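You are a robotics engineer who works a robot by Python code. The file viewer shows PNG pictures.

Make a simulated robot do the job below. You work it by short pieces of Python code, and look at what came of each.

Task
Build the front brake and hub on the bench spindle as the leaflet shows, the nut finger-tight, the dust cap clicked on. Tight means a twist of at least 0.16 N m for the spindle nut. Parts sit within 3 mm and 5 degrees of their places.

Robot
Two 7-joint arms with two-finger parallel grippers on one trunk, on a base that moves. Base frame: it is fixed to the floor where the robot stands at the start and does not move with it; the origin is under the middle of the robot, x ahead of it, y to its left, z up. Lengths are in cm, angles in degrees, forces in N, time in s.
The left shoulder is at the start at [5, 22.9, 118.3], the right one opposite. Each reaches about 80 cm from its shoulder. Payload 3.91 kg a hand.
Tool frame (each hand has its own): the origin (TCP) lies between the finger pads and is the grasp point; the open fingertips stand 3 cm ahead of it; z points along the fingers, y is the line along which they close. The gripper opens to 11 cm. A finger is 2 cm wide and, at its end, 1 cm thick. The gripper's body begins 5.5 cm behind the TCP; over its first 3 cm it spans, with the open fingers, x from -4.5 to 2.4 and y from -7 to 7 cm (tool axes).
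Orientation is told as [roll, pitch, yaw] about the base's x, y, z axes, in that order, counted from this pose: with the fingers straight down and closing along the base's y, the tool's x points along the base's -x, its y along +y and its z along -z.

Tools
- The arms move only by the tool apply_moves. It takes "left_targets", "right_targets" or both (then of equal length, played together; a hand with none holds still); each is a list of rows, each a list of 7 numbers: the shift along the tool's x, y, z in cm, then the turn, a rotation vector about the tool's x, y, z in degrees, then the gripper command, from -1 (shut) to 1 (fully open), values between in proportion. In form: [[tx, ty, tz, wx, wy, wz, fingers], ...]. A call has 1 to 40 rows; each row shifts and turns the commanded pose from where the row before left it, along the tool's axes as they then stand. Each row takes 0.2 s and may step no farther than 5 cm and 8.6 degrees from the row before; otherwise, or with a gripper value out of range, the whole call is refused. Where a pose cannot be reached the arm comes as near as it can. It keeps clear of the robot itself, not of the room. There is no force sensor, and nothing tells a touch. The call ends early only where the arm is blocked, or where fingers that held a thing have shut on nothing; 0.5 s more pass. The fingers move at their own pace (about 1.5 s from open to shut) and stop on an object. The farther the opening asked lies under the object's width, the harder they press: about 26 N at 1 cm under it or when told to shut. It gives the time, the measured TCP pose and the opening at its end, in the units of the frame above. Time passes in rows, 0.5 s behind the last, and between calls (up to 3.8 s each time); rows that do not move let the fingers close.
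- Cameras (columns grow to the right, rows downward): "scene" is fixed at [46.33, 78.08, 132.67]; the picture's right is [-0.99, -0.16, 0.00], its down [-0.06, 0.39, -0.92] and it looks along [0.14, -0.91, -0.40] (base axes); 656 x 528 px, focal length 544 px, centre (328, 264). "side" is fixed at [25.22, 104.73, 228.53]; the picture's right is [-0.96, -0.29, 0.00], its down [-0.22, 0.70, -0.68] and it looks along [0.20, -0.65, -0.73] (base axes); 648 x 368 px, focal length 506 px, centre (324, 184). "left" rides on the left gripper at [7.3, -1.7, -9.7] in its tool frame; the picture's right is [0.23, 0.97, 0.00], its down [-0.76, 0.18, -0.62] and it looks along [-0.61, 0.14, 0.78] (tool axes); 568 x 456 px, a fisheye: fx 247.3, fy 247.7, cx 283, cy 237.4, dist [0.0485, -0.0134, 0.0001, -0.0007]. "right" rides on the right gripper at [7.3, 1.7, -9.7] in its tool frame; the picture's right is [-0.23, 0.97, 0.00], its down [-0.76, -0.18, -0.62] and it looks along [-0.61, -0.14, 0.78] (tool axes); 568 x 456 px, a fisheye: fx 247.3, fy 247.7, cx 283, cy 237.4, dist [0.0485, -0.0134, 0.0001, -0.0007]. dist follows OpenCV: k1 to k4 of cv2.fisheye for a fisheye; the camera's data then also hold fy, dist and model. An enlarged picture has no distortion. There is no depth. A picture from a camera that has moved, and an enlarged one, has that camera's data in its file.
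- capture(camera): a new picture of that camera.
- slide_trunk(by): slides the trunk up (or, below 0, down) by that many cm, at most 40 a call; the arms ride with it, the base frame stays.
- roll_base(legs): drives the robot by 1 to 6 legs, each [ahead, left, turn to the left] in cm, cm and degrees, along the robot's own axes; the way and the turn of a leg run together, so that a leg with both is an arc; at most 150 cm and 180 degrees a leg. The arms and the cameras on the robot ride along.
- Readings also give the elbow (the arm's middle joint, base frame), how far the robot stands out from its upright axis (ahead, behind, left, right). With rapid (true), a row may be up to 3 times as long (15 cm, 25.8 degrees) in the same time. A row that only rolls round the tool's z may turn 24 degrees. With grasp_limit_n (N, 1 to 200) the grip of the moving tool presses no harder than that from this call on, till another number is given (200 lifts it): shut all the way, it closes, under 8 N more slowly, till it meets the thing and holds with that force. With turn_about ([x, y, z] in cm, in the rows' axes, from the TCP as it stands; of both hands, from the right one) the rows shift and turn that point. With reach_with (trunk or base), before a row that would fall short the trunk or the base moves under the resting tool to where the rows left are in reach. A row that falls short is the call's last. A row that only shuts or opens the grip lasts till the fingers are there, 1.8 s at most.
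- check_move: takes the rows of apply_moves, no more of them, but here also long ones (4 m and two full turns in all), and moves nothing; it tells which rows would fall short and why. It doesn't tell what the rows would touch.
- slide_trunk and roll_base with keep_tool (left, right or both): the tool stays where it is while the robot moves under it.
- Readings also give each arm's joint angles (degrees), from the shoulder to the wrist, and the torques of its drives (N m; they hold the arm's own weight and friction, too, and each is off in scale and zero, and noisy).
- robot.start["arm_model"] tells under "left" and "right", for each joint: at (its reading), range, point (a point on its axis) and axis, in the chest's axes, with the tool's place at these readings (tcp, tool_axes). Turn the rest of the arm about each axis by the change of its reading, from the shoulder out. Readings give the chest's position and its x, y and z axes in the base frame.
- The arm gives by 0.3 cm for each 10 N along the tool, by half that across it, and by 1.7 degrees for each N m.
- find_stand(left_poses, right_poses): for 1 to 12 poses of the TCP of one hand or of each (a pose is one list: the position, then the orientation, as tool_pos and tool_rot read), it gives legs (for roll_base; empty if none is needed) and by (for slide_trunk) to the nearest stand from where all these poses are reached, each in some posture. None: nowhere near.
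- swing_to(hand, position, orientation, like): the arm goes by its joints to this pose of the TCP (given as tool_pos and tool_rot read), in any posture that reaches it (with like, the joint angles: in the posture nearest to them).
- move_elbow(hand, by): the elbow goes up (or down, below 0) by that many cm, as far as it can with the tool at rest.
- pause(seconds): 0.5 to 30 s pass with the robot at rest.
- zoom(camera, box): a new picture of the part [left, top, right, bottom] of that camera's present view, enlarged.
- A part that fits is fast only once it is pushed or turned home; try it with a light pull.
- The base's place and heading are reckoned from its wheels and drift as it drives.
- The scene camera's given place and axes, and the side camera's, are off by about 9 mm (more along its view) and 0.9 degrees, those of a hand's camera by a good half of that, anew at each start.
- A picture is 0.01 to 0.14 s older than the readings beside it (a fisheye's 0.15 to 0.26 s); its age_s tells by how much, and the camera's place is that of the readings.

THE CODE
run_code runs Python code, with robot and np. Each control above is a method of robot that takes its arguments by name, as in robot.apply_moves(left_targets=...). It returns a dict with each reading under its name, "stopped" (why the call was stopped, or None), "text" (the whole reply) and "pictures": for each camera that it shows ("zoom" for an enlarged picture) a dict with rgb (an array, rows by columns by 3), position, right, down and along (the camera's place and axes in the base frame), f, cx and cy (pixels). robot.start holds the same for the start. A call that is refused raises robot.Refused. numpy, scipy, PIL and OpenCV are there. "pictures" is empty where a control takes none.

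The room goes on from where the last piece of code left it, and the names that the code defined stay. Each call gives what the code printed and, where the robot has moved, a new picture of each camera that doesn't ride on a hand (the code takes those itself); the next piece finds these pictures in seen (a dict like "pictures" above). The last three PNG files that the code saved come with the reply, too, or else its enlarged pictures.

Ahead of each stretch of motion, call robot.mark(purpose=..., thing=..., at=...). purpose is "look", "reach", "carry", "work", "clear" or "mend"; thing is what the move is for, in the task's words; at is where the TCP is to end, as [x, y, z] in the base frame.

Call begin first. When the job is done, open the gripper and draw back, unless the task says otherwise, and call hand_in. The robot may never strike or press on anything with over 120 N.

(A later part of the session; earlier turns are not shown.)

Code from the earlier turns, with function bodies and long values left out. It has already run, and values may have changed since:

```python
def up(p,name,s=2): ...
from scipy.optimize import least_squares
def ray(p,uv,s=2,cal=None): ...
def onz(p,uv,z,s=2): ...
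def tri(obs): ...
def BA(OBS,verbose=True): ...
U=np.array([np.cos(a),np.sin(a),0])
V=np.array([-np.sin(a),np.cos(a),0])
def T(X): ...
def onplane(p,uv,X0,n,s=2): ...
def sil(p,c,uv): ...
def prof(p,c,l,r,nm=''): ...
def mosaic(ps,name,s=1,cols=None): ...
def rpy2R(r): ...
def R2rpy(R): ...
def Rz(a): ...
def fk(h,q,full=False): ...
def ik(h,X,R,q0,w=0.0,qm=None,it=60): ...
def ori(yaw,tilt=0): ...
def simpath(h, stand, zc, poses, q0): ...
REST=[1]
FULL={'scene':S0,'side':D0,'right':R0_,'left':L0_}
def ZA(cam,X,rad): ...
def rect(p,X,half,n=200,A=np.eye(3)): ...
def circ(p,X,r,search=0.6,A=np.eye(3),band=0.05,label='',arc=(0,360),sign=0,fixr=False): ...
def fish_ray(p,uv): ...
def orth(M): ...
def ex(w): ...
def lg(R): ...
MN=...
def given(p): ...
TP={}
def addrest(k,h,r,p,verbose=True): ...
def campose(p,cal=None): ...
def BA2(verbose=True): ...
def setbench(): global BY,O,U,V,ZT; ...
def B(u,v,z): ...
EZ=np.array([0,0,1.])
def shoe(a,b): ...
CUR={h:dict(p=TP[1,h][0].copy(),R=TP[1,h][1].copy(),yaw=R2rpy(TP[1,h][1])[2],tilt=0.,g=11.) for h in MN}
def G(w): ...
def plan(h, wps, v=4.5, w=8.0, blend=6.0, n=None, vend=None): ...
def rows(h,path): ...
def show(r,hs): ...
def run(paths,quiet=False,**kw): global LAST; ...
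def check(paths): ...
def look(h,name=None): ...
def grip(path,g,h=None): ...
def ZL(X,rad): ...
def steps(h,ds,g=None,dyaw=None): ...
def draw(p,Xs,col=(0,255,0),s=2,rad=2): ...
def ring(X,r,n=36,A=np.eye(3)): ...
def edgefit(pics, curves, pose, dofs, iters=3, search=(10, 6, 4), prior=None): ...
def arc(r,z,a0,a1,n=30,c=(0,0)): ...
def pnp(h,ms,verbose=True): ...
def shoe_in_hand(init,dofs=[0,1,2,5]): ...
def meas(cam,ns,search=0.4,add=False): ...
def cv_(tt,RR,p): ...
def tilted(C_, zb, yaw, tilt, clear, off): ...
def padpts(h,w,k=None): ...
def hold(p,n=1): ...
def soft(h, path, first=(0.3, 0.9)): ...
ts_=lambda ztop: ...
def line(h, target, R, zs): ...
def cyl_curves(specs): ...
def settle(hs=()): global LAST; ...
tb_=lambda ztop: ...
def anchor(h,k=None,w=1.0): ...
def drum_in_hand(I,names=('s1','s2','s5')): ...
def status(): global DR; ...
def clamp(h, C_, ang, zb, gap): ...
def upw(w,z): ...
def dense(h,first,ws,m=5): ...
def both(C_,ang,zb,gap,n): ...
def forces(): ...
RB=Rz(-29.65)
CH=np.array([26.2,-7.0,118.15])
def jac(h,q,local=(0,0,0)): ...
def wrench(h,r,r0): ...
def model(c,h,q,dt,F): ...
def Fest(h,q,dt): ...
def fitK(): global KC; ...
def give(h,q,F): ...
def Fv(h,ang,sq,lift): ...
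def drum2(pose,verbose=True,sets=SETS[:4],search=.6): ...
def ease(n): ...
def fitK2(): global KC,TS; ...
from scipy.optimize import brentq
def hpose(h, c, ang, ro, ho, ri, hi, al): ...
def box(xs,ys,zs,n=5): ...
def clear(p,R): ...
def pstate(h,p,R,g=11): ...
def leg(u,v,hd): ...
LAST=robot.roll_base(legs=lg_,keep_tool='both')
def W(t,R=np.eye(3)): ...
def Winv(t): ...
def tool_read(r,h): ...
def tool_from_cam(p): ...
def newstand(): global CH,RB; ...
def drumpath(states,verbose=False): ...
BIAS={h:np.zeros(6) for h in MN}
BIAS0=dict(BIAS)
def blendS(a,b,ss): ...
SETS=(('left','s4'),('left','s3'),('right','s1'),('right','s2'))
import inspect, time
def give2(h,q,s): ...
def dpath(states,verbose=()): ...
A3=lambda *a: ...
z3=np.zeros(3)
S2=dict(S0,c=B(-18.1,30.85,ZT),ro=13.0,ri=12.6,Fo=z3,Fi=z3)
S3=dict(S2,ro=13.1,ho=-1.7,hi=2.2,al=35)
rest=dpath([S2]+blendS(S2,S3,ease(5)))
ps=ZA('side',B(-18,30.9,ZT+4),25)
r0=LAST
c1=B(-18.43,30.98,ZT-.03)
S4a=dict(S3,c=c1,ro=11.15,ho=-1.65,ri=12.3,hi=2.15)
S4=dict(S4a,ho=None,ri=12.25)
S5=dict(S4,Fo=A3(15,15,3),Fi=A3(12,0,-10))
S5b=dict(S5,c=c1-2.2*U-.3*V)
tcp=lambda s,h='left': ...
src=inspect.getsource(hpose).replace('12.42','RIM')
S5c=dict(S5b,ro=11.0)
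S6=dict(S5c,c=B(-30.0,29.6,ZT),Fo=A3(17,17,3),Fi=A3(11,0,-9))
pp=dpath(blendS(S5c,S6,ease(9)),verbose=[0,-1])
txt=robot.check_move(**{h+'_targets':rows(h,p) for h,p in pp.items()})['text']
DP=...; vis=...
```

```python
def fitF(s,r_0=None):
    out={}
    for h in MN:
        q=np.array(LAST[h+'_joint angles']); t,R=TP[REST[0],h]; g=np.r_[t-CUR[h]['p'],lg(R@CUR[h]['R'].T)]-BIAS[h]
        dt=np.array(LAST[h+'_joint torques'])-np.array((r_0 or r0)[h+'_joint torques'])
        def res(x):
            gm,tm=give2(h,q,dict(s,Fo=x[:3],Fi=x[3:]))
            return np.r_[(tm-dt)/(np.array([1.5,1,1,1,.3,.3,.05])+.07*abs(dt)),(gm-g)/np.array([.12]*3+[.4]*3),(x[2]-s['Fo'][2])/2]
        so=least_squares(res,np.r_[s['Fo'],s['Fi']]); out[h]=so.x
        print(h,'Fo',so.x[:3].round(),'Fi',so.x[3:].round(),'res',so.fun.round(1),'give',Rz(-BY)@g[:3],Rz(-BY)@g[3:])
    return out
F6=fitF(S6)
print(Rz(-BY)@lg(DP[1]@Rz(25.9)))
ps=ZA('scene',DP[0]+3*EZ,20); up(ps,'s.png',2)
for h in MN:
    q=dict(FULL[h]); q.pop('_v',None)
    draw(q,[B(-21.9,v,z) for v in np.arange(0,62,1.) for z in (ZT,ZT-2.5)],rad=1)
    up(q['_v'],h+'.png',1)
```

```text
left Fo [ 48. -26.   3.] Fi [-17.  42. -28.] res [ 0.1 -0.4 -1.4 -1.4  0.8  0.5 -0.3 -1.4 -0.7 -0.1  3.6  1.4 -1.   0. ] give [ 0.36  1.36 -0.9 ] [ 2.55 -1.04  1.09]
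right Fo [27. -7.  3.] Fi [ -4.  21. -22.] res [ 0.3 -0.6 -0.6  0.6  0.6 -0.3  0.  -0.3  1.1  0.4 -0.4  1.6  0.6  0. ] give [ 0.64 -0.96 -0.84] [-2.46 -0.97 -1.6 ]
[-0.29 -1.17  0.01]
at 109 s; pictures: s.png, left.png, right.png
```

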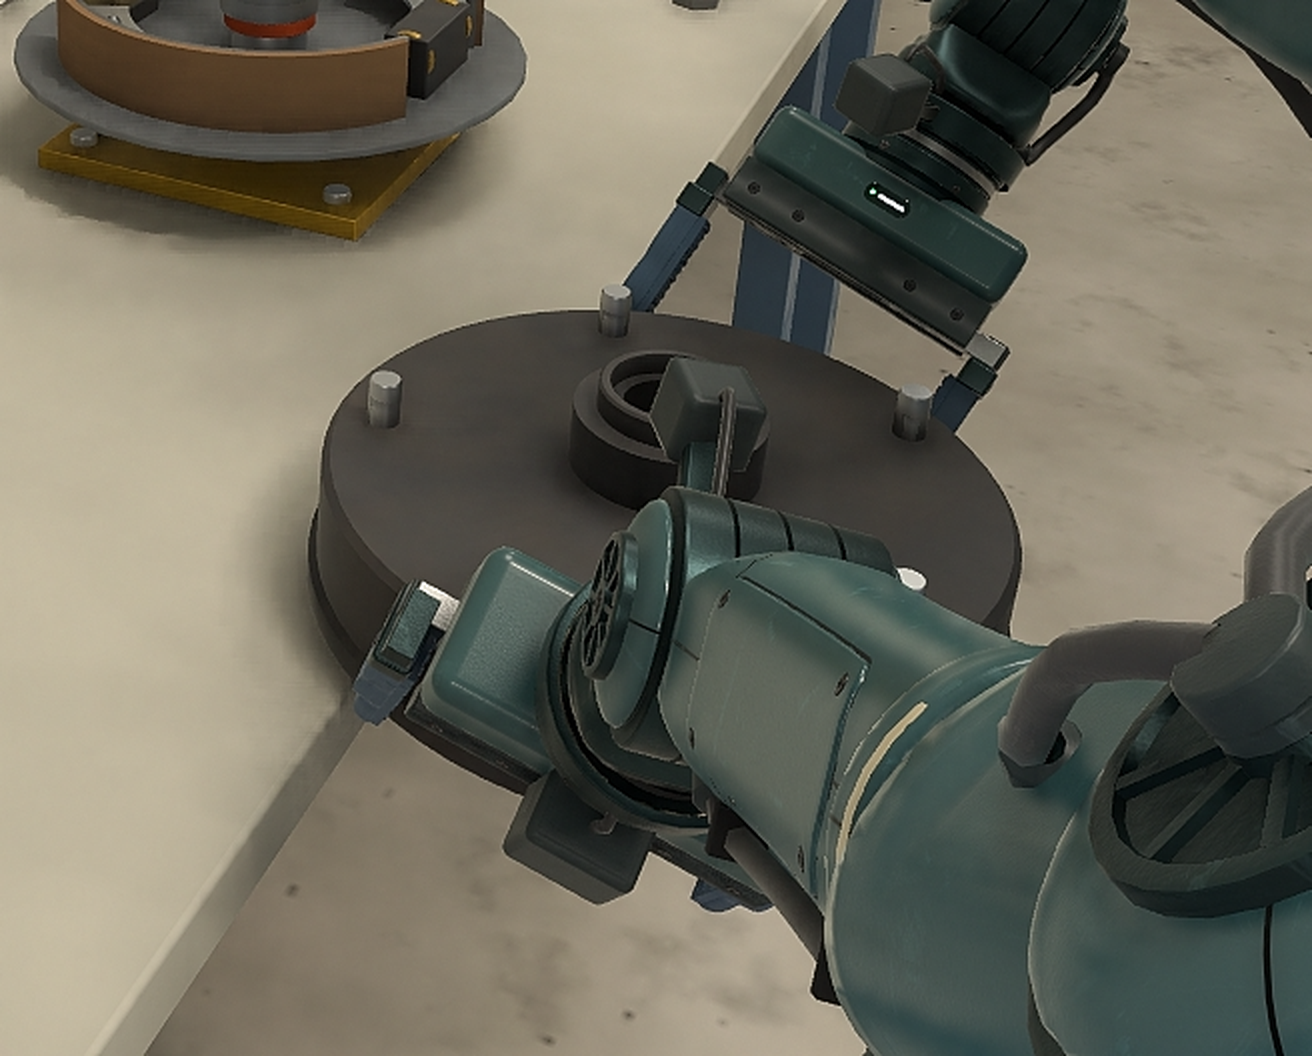

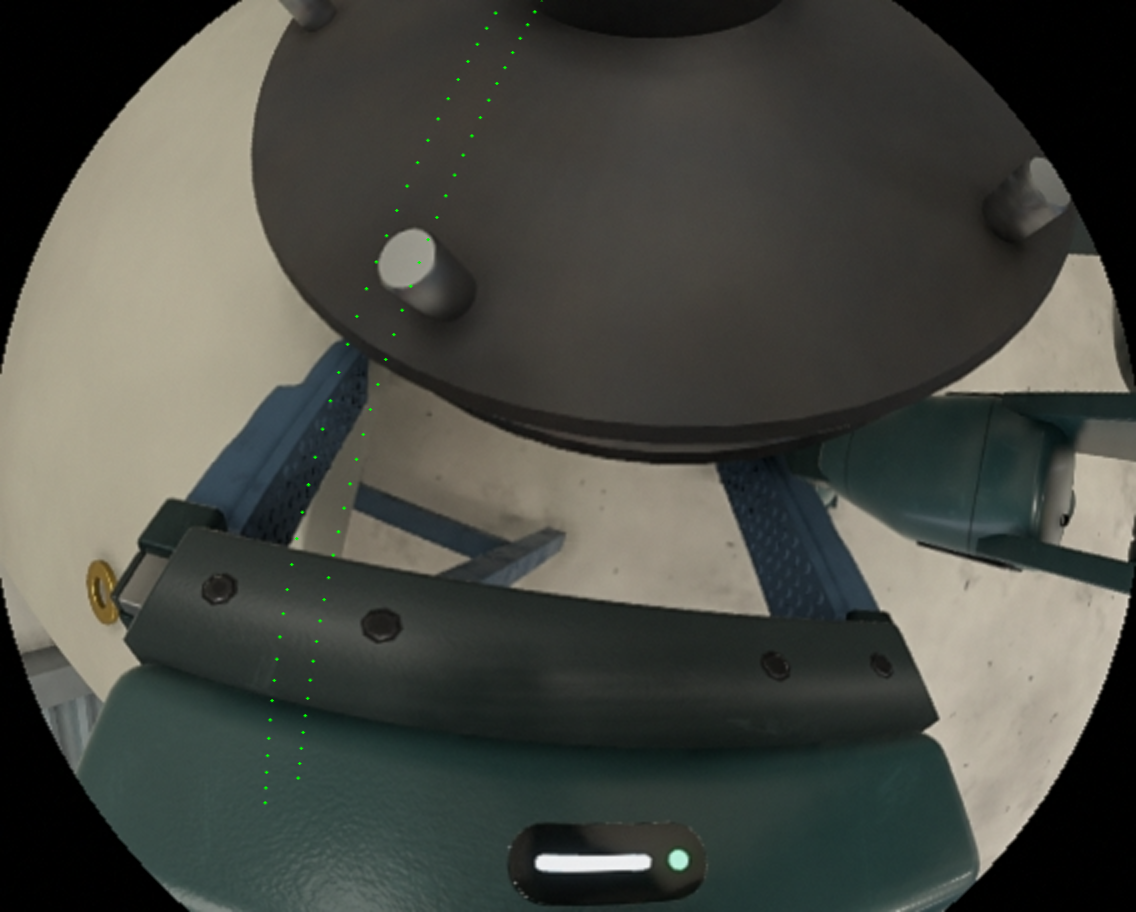

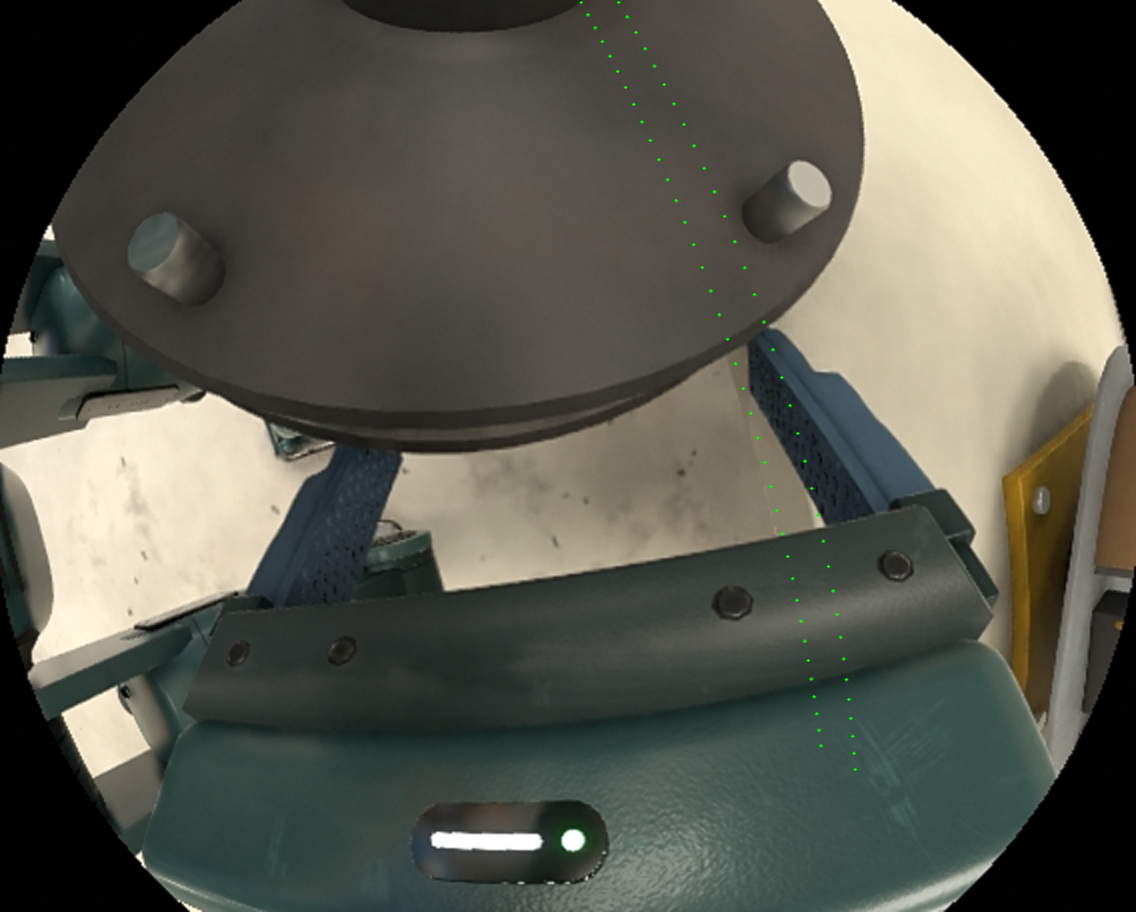

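```python
SO={'left':1,'right':-1}; KS={'left':1.2,'right':1.0}
def contact(h,pose,side=1):
    td,Rd=pose; t,R=TP[REST[0],h]; f=lambda s:t+R@[1,side*SO[h]*5.55,3-s]
    s=brentq(lambda s:(Rd.T@(f(s)-td))[2],-5,8); return f(s),s,np.hypot(*(Rd.T@(f(s)-td))[:2])
def hpose2(h,c,Xo,so,ri,hi,al):
    z=-EZ
    for it in range(12):
        Po=Xo+so*z; f=lambda th:c+ri*(SO[h]*V*np.cos(th)+U*np.sin(th))+EZ*hi
        th=brentq(lambda th:np.linalg.norm(Po-f(th))-11.1,0,1); Pi=f(th)
        y=(Po-Pi)/11.1*SO[h]; z0=-EZ+y*y[2]; z0/=np.linalg.norm(z0); R=np.array([np.cross(y,z0),y,z0]).T@ex([0,al,0]); z=R[:,2]
    return (Po+Pi)/2-R@[1,0,3],R
def dpath2(states,verbose=()):
    out={}
    for h in MN:
        q=np.array(LAST[h+'_joint angles']); out[h]=[]
        for i,s in enumerate(states):
            p,R=hpose2(h,s['c'],s['X'+h],s['so'],s['ri'],s['hi'],s['al'])
            q,e=ik(h,RB.T@(p-CH),RB.T@R,q); g,dt=give2(h,q,dict(s,ang=90,ho=None)); g=g*KS[h]+BIAS[h]
            out[h].append(pstate(h,p-g[:3],ex(-g[3:])@R))
            if i in verbose or i-len(states) in verbose: print(i,h,T(p),'cmd',T(p-g[:3]),np.round(q),'e %.2f'%e,'tau',np.round(dt,1),'give',Rz(-BY)@g[:3],Rz(-BY)@g[3:],'clr %.2f'%clear(p,R)[0])
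    return out
K={h:contact(h,DP) for h in MN}
for h in MN: print(h,T(K[h][0]),K[h][1:],'cmd now',T(CUR[h]['p']))
c6=B(-29.55,29.7,ZT-.1)
T0=dict(c=c6,Xleft=K['left'][0]+.12*EZ,Xright=K['right'][0]+.03*EZ,so=1.9,ri=12.3,hi=2.15,al=35,Fo=A3(18,18,1),Fi=A3(8,0,-7))
T1=dict(T0,ri=12.9,hi=1.7,al=36,Fo=A3(23,19,2),Fi=z3)
T2=dict(T1,ri=12.95,hi=-.4,al=38.5)
T3=dict(T1,ri=12.4,hi=-1.6,al=40)
T4=dict(T1,ri=11.15,hi=-1.65,al=40)
pp=dpath2([T0,T1,T2,T3,T4],range(5)); check(pp)
```

```text
left [-35.36  40.62  83.77] (1.9039944530772708, np.float64(12.346585116502649)) cmd now [-30.91  41.33  86.93]
right [-35.37  18.9   83.89] (1.8362571327672104, np.float64(12.308187898834717)) cmd now [-31.11  17.7   86.94]
0 left [-30.45  42.67  86.08] cmd [-30.8   41.38  86.97] [  61.   86. -110.  141. -144.   24.  -16.] e 0.00 tau [ 1.2 -9.5  1.5 15.2  2.  -6.1  0.9] give [ 0.34  1.28 -0.89] [ 4.27 -0.75 -0.42] clr 1.85
1 left [-30.49  42.97  85.84] cmd [-30.61  41.84  86.74] [  61.   87. -110.  140. -143.   24.  -13.] e 0.00 tau [ 3.9 -7.6  4.2 12.2  1.8 -6.   1.7] give [ 0.12  1.13 -0.9 ] [ 4.58 -1.23 -1.95] clr 1.58
2 left [-30.22  43.05  84.75] cmd [-30.08  42.15  85.52] [  65.   84. -111.  134. -108.   24.  -37.] e 0.00 tau [ 3.9 -7.1  4.5 11.4  3.  -4.8  1.7] give [-0.14  0.9  -0.78] [ 3.45 -1.44 -3.1 ] clr 1.25
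3 left [-30.05  42.82  84.1 ] cmd [-29.9   42.03  84.73] [  67.   81. -111.  129.  -88.   27.  -52.] e 0.00 tau [ 3.9 -6.9  4.9 10.7  3.7 -3.5  1.6] give [-0.15  0.78 -0.63] [ 2.51 -1.96 -3.41] clr 1.00
4 left [-29.82  42.15  84.07] cmd [-29.7   41.38  84.69] [  68.   78. -110.  126.  -81.   32.  -61.] e 0.00 tau [ 3.9 -6.8  5.2 10.   4.1 -3.2  1.7] give [-0.12  0.77 -0.62] [ 2.13 -2.24 -3.56] clr 0.86
0 right [-30.49  16.8   86.1 ] cmd [-30.96  17.7   86.87] [  47.   50.  -96.  141. -164.   57.   13.] e 0.14 tau [  1.2 -13.    3.8  11.7   0.1  -6.7   0.9] give [ 0.47 -0.9  -0.77] [-3.45 -0.98 -0.39] clr 1.87
1 right [-30.52  16.49  85.85] cmd [-30.66  17.24  86.63] [  45.   51.  -94.  141. -164.   57.   16.] e 0.04 tau [  3.9 -10.6   6.7   9.   -0.9  -5.6   1.7] give [ 0.13 -0.75 -0.78] [-3.55 -1.03  1.08] clr 1.62
2 right [-30.26  16.41  84.76] cmd [-30.39  17.19  85.53] [  49.   54.  -95.  136. -148.   46.   12.] e 0.00 tau [  3.9 -10.2   7.    8.8   0.3  -5.9   1.7] give [ 0.14 -0.78 -0.78] [-3.25 -1.48  1.39] clr 1.28
3 right [-30.09  16.64  84.11] cmd [-30.17  17.42  84.89] [  53.   53.  -97.  132. -134.   39.    4.] e 0.01 tau [ 3.9 -9.7  7.4  8.4  1.2 -6.   1.6] give [ 0.08 -0.78 -0.78] [-2.97 -1.75  1.75] clr 1.04
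4 right [-29.85  17.31  84.08] cmd [-29.87  18.05  84.85] [  59.   51. -101.  129. -123.   37.   -7.] e 0.00 tau [ 3.9 -8.9  8.2  7.6  1.6 -6.   1.7] give [ 0.02 -0.74 -0.77] [-2.65 -1.89  2.11] clr 0.87
5 every row is in reach
at 109 s; pictures: scene, side
```

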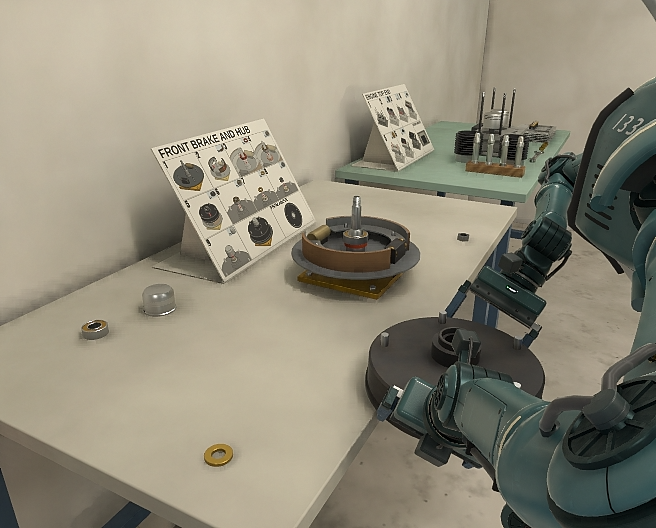

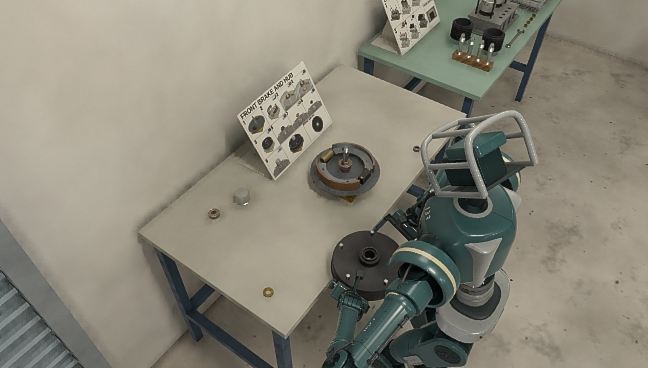

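```python
T1b=dict(T1,hi=0.9,al=37)
robot.mark(purpose='reach',thing='brake drum (inner fingers under its rim)',at=Winv(hpose2('left',T4['c'],T4['Xleft'],1.9,11.15,-1.65,40)[0]))
pp=dpath2(blendS(T0,T1,[.3,.65,1])+blendS(T1,T1b,[.6,1]))
run(pp,quiet=True); settle(['left','right'])
def survey(pose,search=.7):
    global DP
    look('left','l.png'); look('right','r.png')
    DP,vis=drum2(pose,sets=SETS,search=search); print('tilt(u,v)',(Rz(-BY)@np.degrees(np.cross(EZ,DP[1][:,2])))[:2]); forces()
    for h in MN:
        t,R=TP[REST[0],h]; a,b=contact(h,DP),contact(h,DP,-1)
        print(h,'outer',T(a[0]),'s %.2f r %.2f'%a[1:],'inner s %.2f r %.2f'%b[1:],'clr',clear(t,R),'give',Rz(-BY)@(t-CUR[h]['p']),Rz(-BY)@lg(R@CUR[h]['R'].T))
    return vis
vis=survey(DP)
```

```text
t 111.5 stopped None chest [9.98, 11.88, 118.05]
left bench [-30.38  43.06  85.27] d [ 0.31  1.07 -1.04] drot [ 2.53 -1.9  -1.87] grip 10.88 
  q [62.5, 85.8, -110.8, 137.0, -128.2, 21.2, -23.2] tau [9.11, -6.07, 8.05, 23.19, 1.56, -8.72, 2.14] elbow [-49.55  75.68 115.48]
right bench [-30.55  16.59  85.37] d [-0.22 -0.61 -0.84] drot [-2.56 -0.05  1.3 ] grip 10.88 
  q [43.7, 52.9, -91.7, 138.9, -157.6, 51.1, 12.4] tau [8.3, -5.97, 9.67, 12.89, -0.63, -5.61, 1.43] elbow [-38.47 -24.41 103.5 ]
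left cam-derived d [ 0.26  1.06 -0.95] [ 2.45 -1.77 -1.92]
right cam-derived d [-0.11 -0.59 -0.8 ] [-2.49 -0.11  1.45]
drum [-29.47  29.82  84.02] rot [ -0.15  -1.08 -25.73] res 0.3 n 4
   left tips h [ 0.73 -1.5 ] r [12.86 11.09] tilt 37.2
   right tips h [-1.44  0.76] r [11.14 12.78] tilt 36.9
tilt(u,v) [-0.05 -1.08]
left squeeze 27 lift 30 side -15 | give in 1.11 up 0.99
right squeeze 17 lift 15 side 7 | give in 0.62 up 0.82
left outer [-35.4   40.62  83.9 ] s 1.95 r 12.33 inner s -0.94 r 12.48 clr [ 1.37 34.31 36.56] give [-0.06  1.1  -0.99] [ 2.94 -0.95 -1.9 ]
right outer [-35.49  19.07  83.92] s 1.86 r 12.31 inner s -0.98 r 12.38 clr [ 1.48 14.13 16.38] give [ 0.03 -0.62 -0.82] [-2.37 -0.87  1.38]
at 111 s; pictures: scene, side, l.png, r.png
```

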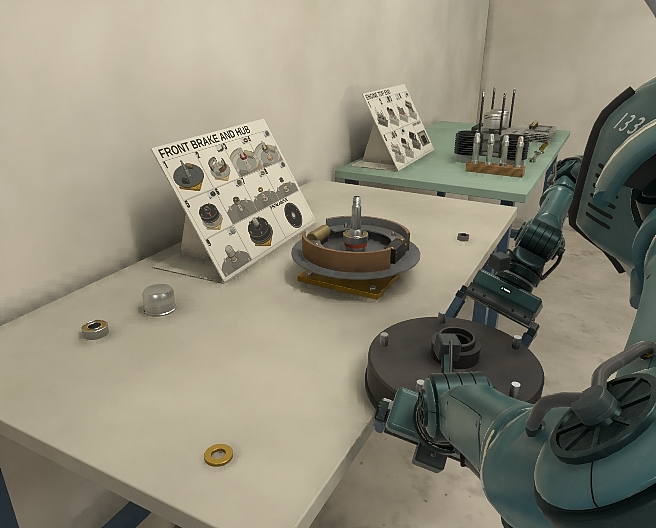

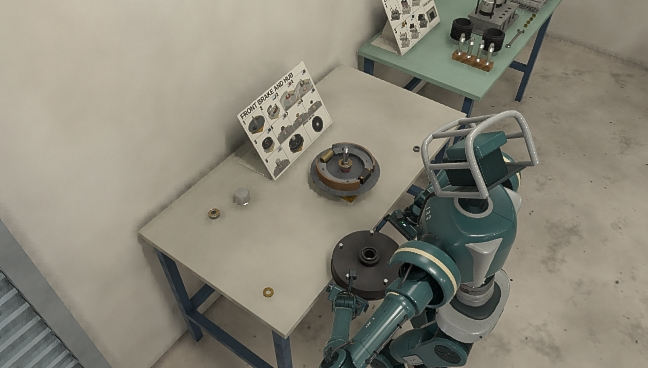

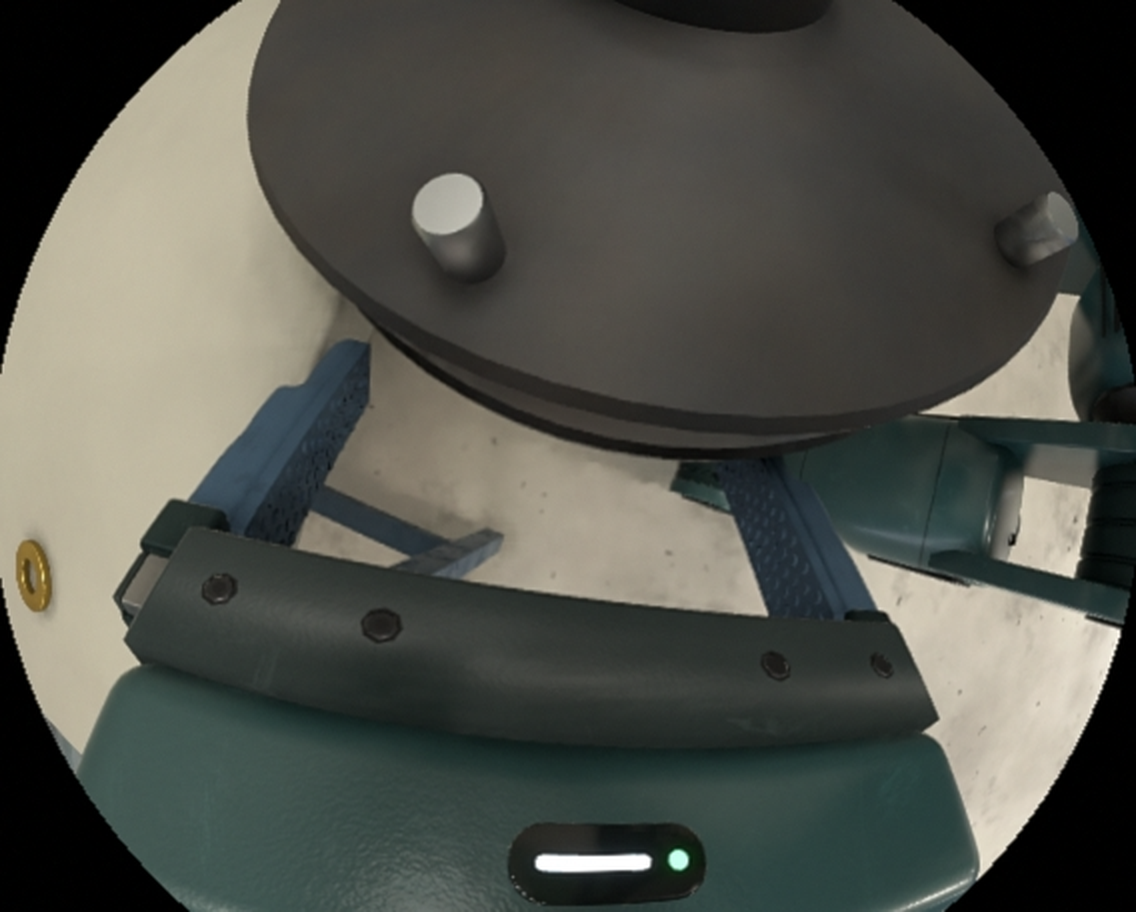

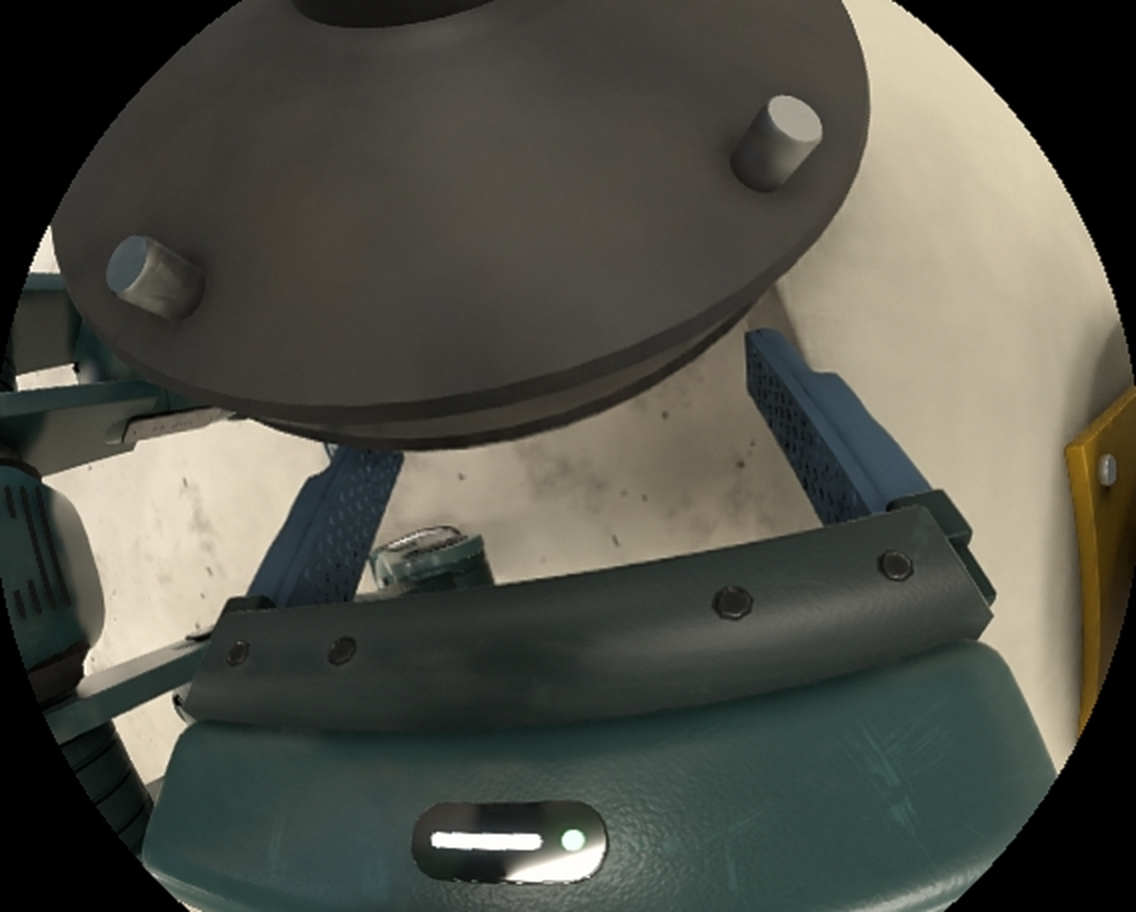

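```python
T4=dict(T4,ri=11.2,hi=-1.45)
T5=dict(T4,Fo=A3(17,17,4),Fi=A3(7,7,-3))
pp=dpath2(blendS(T1b,T2,[.35,1])+blendS(T2,T3,[.55,1])+blendS(T3,T4,[.45,.85])+blendS(T4,T5,[.5,1]),verbose=[-1])
run(pp,quiet=True); settle(['left','right'])
vis=survey(DP)
```

```text
7 left [-29.83  42.17  84.17] cmd [-29.65  41.36  84.97] [  68.   79. -110.  127.  -83.   31.  -61.] e 0.00 tau [ 5.1 -8.   6.4 12.4  3.8 -3.5  0.8] give [-0.18  0.81 -0.79] [ 2.31 -0.67 -1.86] clr 0.87
7 right [-29.86  17.29  84.18] cmd [-29.87  18.15  85.2 ] [  55.   52.  -97.  129. -125.   39.   -8.] e 0.00 tau [  5.2 -11.2   9.1  10.3   1.2  -7.    0.8] give [ 0.01 -0.86 -1.02] [-3.15 -0.53  0.66] clr 0.89
t 114.0 stopped None chest [9.89, 11.74, 117.96]
left bench [-29.63  42.07  83.96] d [ 0.24  0.67 -1.01] drot [ 1.35 -0.72 -0.78] grip 10.96 
  q [70.5, 78.3, -113.8, 126.3, -80.3, 29.3, -62.3] tau [11.86, -4.4, 10.3, 19.12, 2.33, -4.29, 0.9] elbow [-45.42  75.04 114.7 ]
right bench [-29.63  17.35  84.03] d [-0.03 -0.83 -1.17] drot [-2.15  0.63  0.03] grip 10.94 
  q [54.4, 51.9, -96.9, 128.9, -124.9, 37.5, -7.9] tau [11.45, -7.9, 12.8, 14.43, 1.07, -6.78, 0.46] elbow [-35.7  -23.58 105.88]
left cam-derived d [ 0.36  0.8  -0.88] [ 1.47 -0.73 -0.85]
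right cam-derived d [-0.09 -0.82 -1.21] [-2.16  0.61 -0.  ]
drum [-29.12  29.79  83.96] rot [  0.05  -1.63 -25.57] res 0.6 n 4
   left tips h [-1.71 -1.46] r [11.08 11.18] tilt 40.7
   right tips h [-1.39 -1.65] r [11.27 11.15] tilt 40.9
tilt(u,v) [ 0.2  -1.61]
left squeeze 24 lift 23 side -6 | give in 0.79 up 0.94
right squeeze 19 lift 20 side 5 | give in 0.79 up 1.19
left outer [-35.09  40.53  83.83] s 1.94 r 12.28 inner s 2.26 r 12.41 clr [ 0.61 32.36 34.61] give [ 0.06  0.79 -0.94] [ 1.56 -0.24 -0.82]
right outer [-35.15  19.07  83.76] s 1.83 r 12.30 inner s 2.17 r 12.42 clr [ 0.67 12.26 14.44] give [ 0.2  -0.8  -1.19] [-2.24 -0.09  0.02]
at 114 s; pictures: scene, side, l.png, r.png
```

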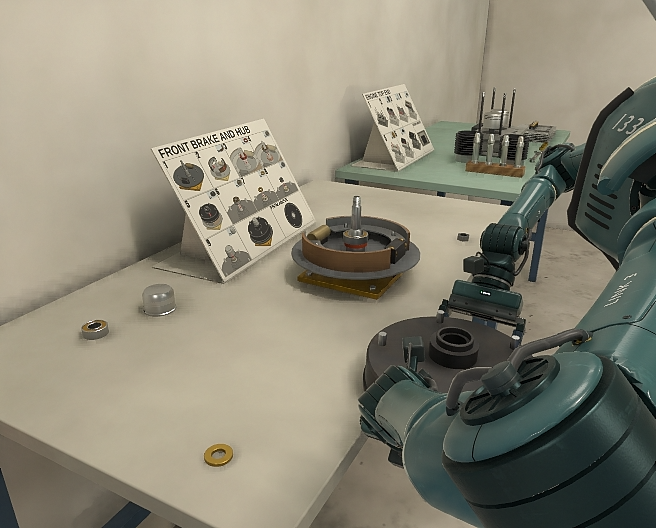

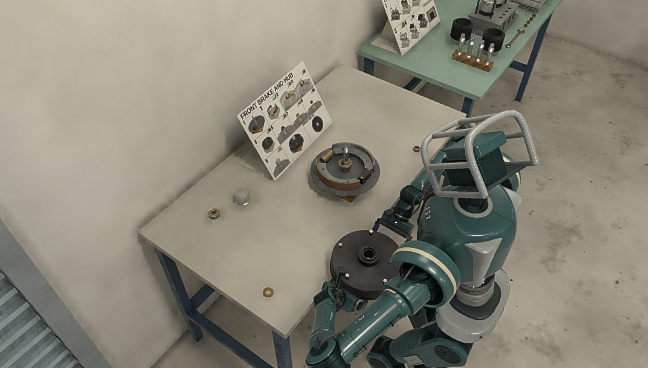

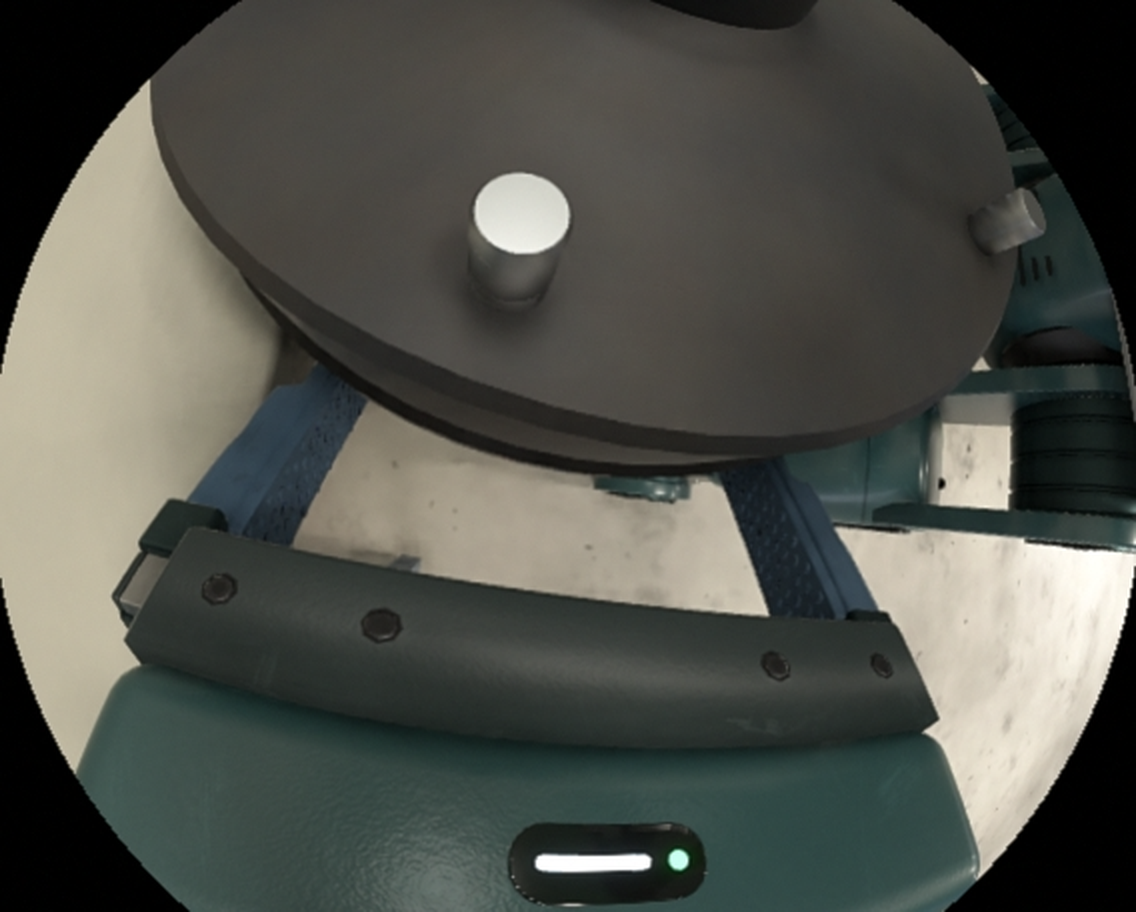

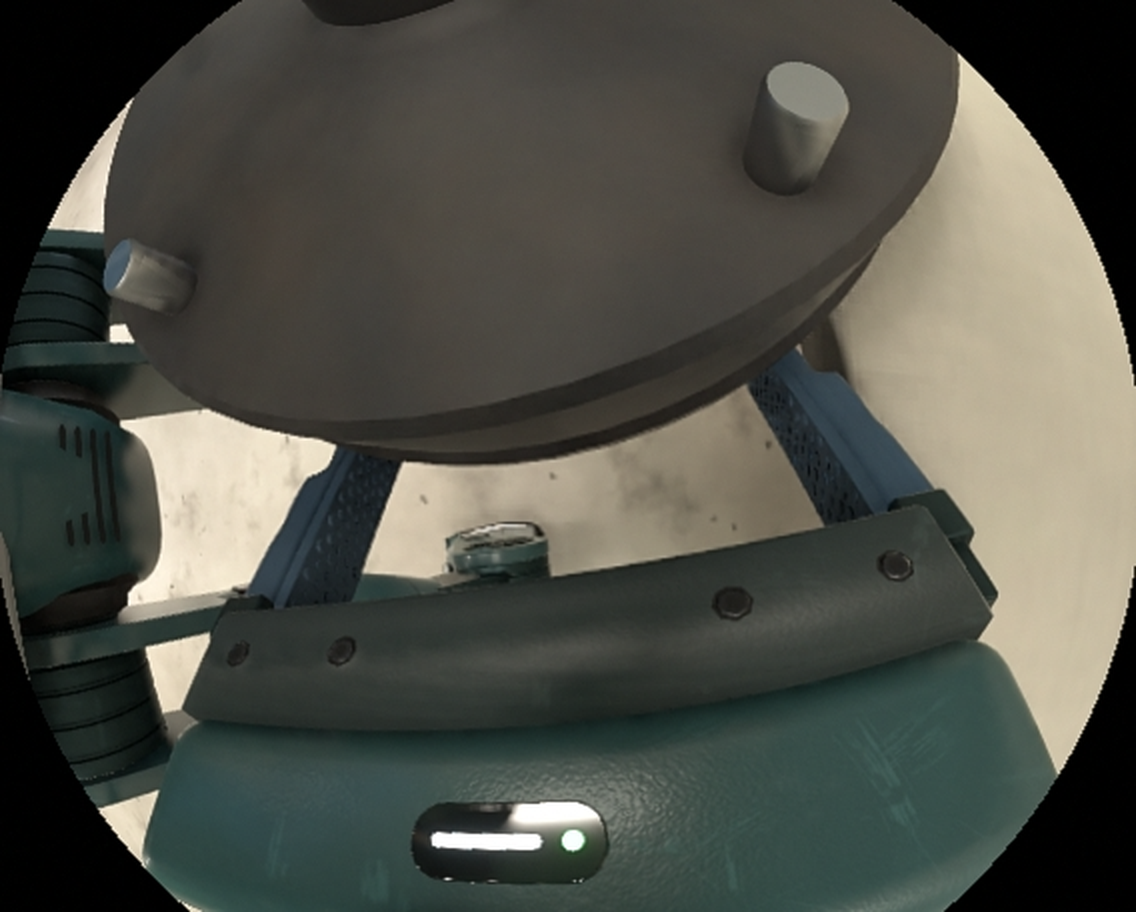

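```python
def regrasp():
    global GD
    GD={h:(DP[1].T@(TP[REST[0],h][0]-DP[0]),DP[1].T@TP[REST[0],h][1]) for h in MN}
regrasp(); ROT0=-25.57
def dpath3(states,verbose=()):
    out={}
    for h in MN:
        q=np.array(LAST[h+'_joint angles']); out[h]=[]
        for i,s in enumerate(states):
            Rd=ex(s['tl'])@Rz(s['rot']); p,R=s['c']+Rd@GD[h][0],Rd@GD[h][1]
            q,e=ik(h,RB.T@(p-CH),RB.T@R,q); g,dt=give2(h,q,dict(s,ang=90+s['rot']-ROT0,ho=None,hi=None)); g=g*KS[h]+BIAS[h]*s.get('bw',1)+BIAS0[h]*(1-s.get('bw',1))
            out[h].append(pstate(h,p-g[:3],ex(-g[3:])@R))
            if i in verbose or i-len(states) in verbose: print(i,h,T(p),'cmd',T(p-g[:3]),np.round(q),'e %.2f'%e,'tau',np.round(dt,1),'give',Rz(-BY)@g[:3],Rz(-BY)@g[3:],'clr',clear(p,R))
    return out
L0=dict(c=DP[0],rot=ROT0,tl=np.degrees(np.cross(EZ,DP[1][:,2])),Fo=A3(15,17,4),Fi=A3(7,10,-3))
L1=dict(L0,c=B(-29.3,29.75,ZT+.3),tl=L0['tl']*.6,Fo=A3(13,16.5,4),Fi=A3(13,16.5,-4))
L2=dict(L1,c=B(-29.3,29.5,ZT+4),tl=z3)
pp=dpath3([L0,L1,L2],range(3))
for h in MN: print(h,Rz(-BY)@(pp[h][0]['p']-CUR[h]['p']),Rz(-BY)@lg(pp[h][0]['R']@CUR[h]['R'].T))
robot.mark(purpose='carry',thing='brake drum',at=Winv(pp['left'][-1]['p']))
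pp=dpath3(blendS(L0,L1,[.25,.6,1])+blendS(L1,L2,[.15,.4,.68,.9,1]))
run(pp,quiet=True); settle(['left','right'])
vis=survey((L2['c'],Rz(ROT0)))
```

```text
0 left [-29.59  42.15  84.02] cmd [-29.32  41.48  84.91] [  71.   78. -114.  126.  -80.   30.  -62.] e 0.00 tau [ 6.1 -7.2  7.4 12.4  3.5 -3.4  0.6] give [-0.27  0.68 -0.88] [ 2.17 -0.22 -1.53] clr [ 0.61 32.36 34.61]
1 left [-29.77  42.11  84.49] cmd [-29.45  41.32  85.55] [  71.   79. -113.  127.  -80.   31.  -61.] e 0.01 tau [ 7.4 -8.9  8.8 15.5  3.8 -3.9  0. ] give [-0.31  0.79 -1.05] [ 2.44  0.84 -0.43] clr [ 0.8  32.42 34.67]
2 left [-29.76  41.86  88.17] cmd [-29.54  41.13  89.22] [  76.   82. -111.  131.  -78.   36.  -57.] e 0.00 tau [ 7.4 -8.   8.5 14.2  4.3 -4.3  0. ] give [-0.22  0.74 -1.05] [ 2.56  0.72 -0.46] clr [ 1.65 32.22 34.47]
0 right [-29.66  17.35  84.01] cmd [-29.61  18.15  85.14] [  55.   52.  -97.  129. -124.   38.   -8.] e 0.00 tau [  6.1 -10.9   9.7  10.8   1.   -6.9   0.6] give [-0.06 -0.8  -1.12] [-3.15 -0.16  0.41] clr [ 0.67 12.26 14.44]
1 right [-29.84  17.31  84.52] cmd [-29.77  18.27  85.88] [  55.   52.  -97.  130. -123.   38.   -8.] e 0.01 tau [  7.5 -13.4  11.5  13.6   0.9  -8.3   0. ] give [-0.07 -0.96 -1.37] [-3.73  0.82 -0.58] clr [ 0.87 12.4  14.53]
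2 right [-29.84  17.06  88.25] cmd [-29.8   17.88  89.52] [  60.   54.  -95.  134. -117.   42.   -7.] e 0.00 tau [  7.4 -12.1  11.5  11.8   0.9  -8.3   0. ] give [-0.04 -0.82 -1.27] [-3.55  0.8  -0.55] clr [ 1.75 12.6  14.41]
left [ 0.32  0.11 -0.06] [-0.61 -0.01  0.72]
right [ 0.26  0.   -0.06] [ 0.91  0.08 -0.4 ]
t 116.6 stopped None chest [10.1, 11.81, 118.06]
left bench [-29.38  42.07  87.93] d [ 0.45  0.84 -1.29] drot [ 2.17  0.05 -0.16] grip 11.01 
  q [73.8, 81.9, -110.0, 130.5, -77.2, 35.7, -59.4] tau [12.38, -6.15, 11.31, 21.31, 2.75, -4.99, 0.22] elbow [-47.08  75.75 115.72]
right bench [-29.62  17.12  88.21] d [-0.07 -0.78 -1.31] drot [-1.86  1.87 -0.35] grip 10.96 
  q [59.1, 54.2, -94.2, 133.2, -116.0, 40.5, -8.8] tau [13.02, -7.53, 14.85, 14.46, 0.65, -7.65, -0.12] elbow [-35.41 -24.95 107.78]
left cam-derived d [ 0.36  0.96 -1.41] [ 2.14  0.09 -0.11]
right cam-derived d [-0.02 -0.75 -1.3 ] [-1.91  1.86 -0.52]
drum [-29.04  29.55  87.93] rot [ -1.07   0.63 -25.82] res 0.9 n 4
   left tips h [-1.53 -1.39] r [11.34 11.29] tilt 41.4
   right tips h [-1.36 -1.61] r [11.22 11.04] tilt 41.8
tilt(u,v) [-1.12  0.52]
left squeeze 31 lift 23 side -4 | give in 0.98 up 1.35
right squeeze 20 lift 25 side 3 | give in 0.73 up 1.31
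left outer [-34.94  40.37  87.78] s 1.83 r 12.33 inner s 2.01 r 12.50 clr [ 1.22 32.28 34.53] give [ 0.1   0.98 -1.35] [ 2.02  0.75 -0.14]
right outer [-35.1   18.84  88.2 ] s 1.85 r 12.31 inner s 2.19 r 12.38 clr [ 1.55 12.36 14.09] give [ 0.2  -0.74 -1.31] [-2.38  1.17 -0.43]
at 117 s; pictures: scene, side, l.png, r.png
```

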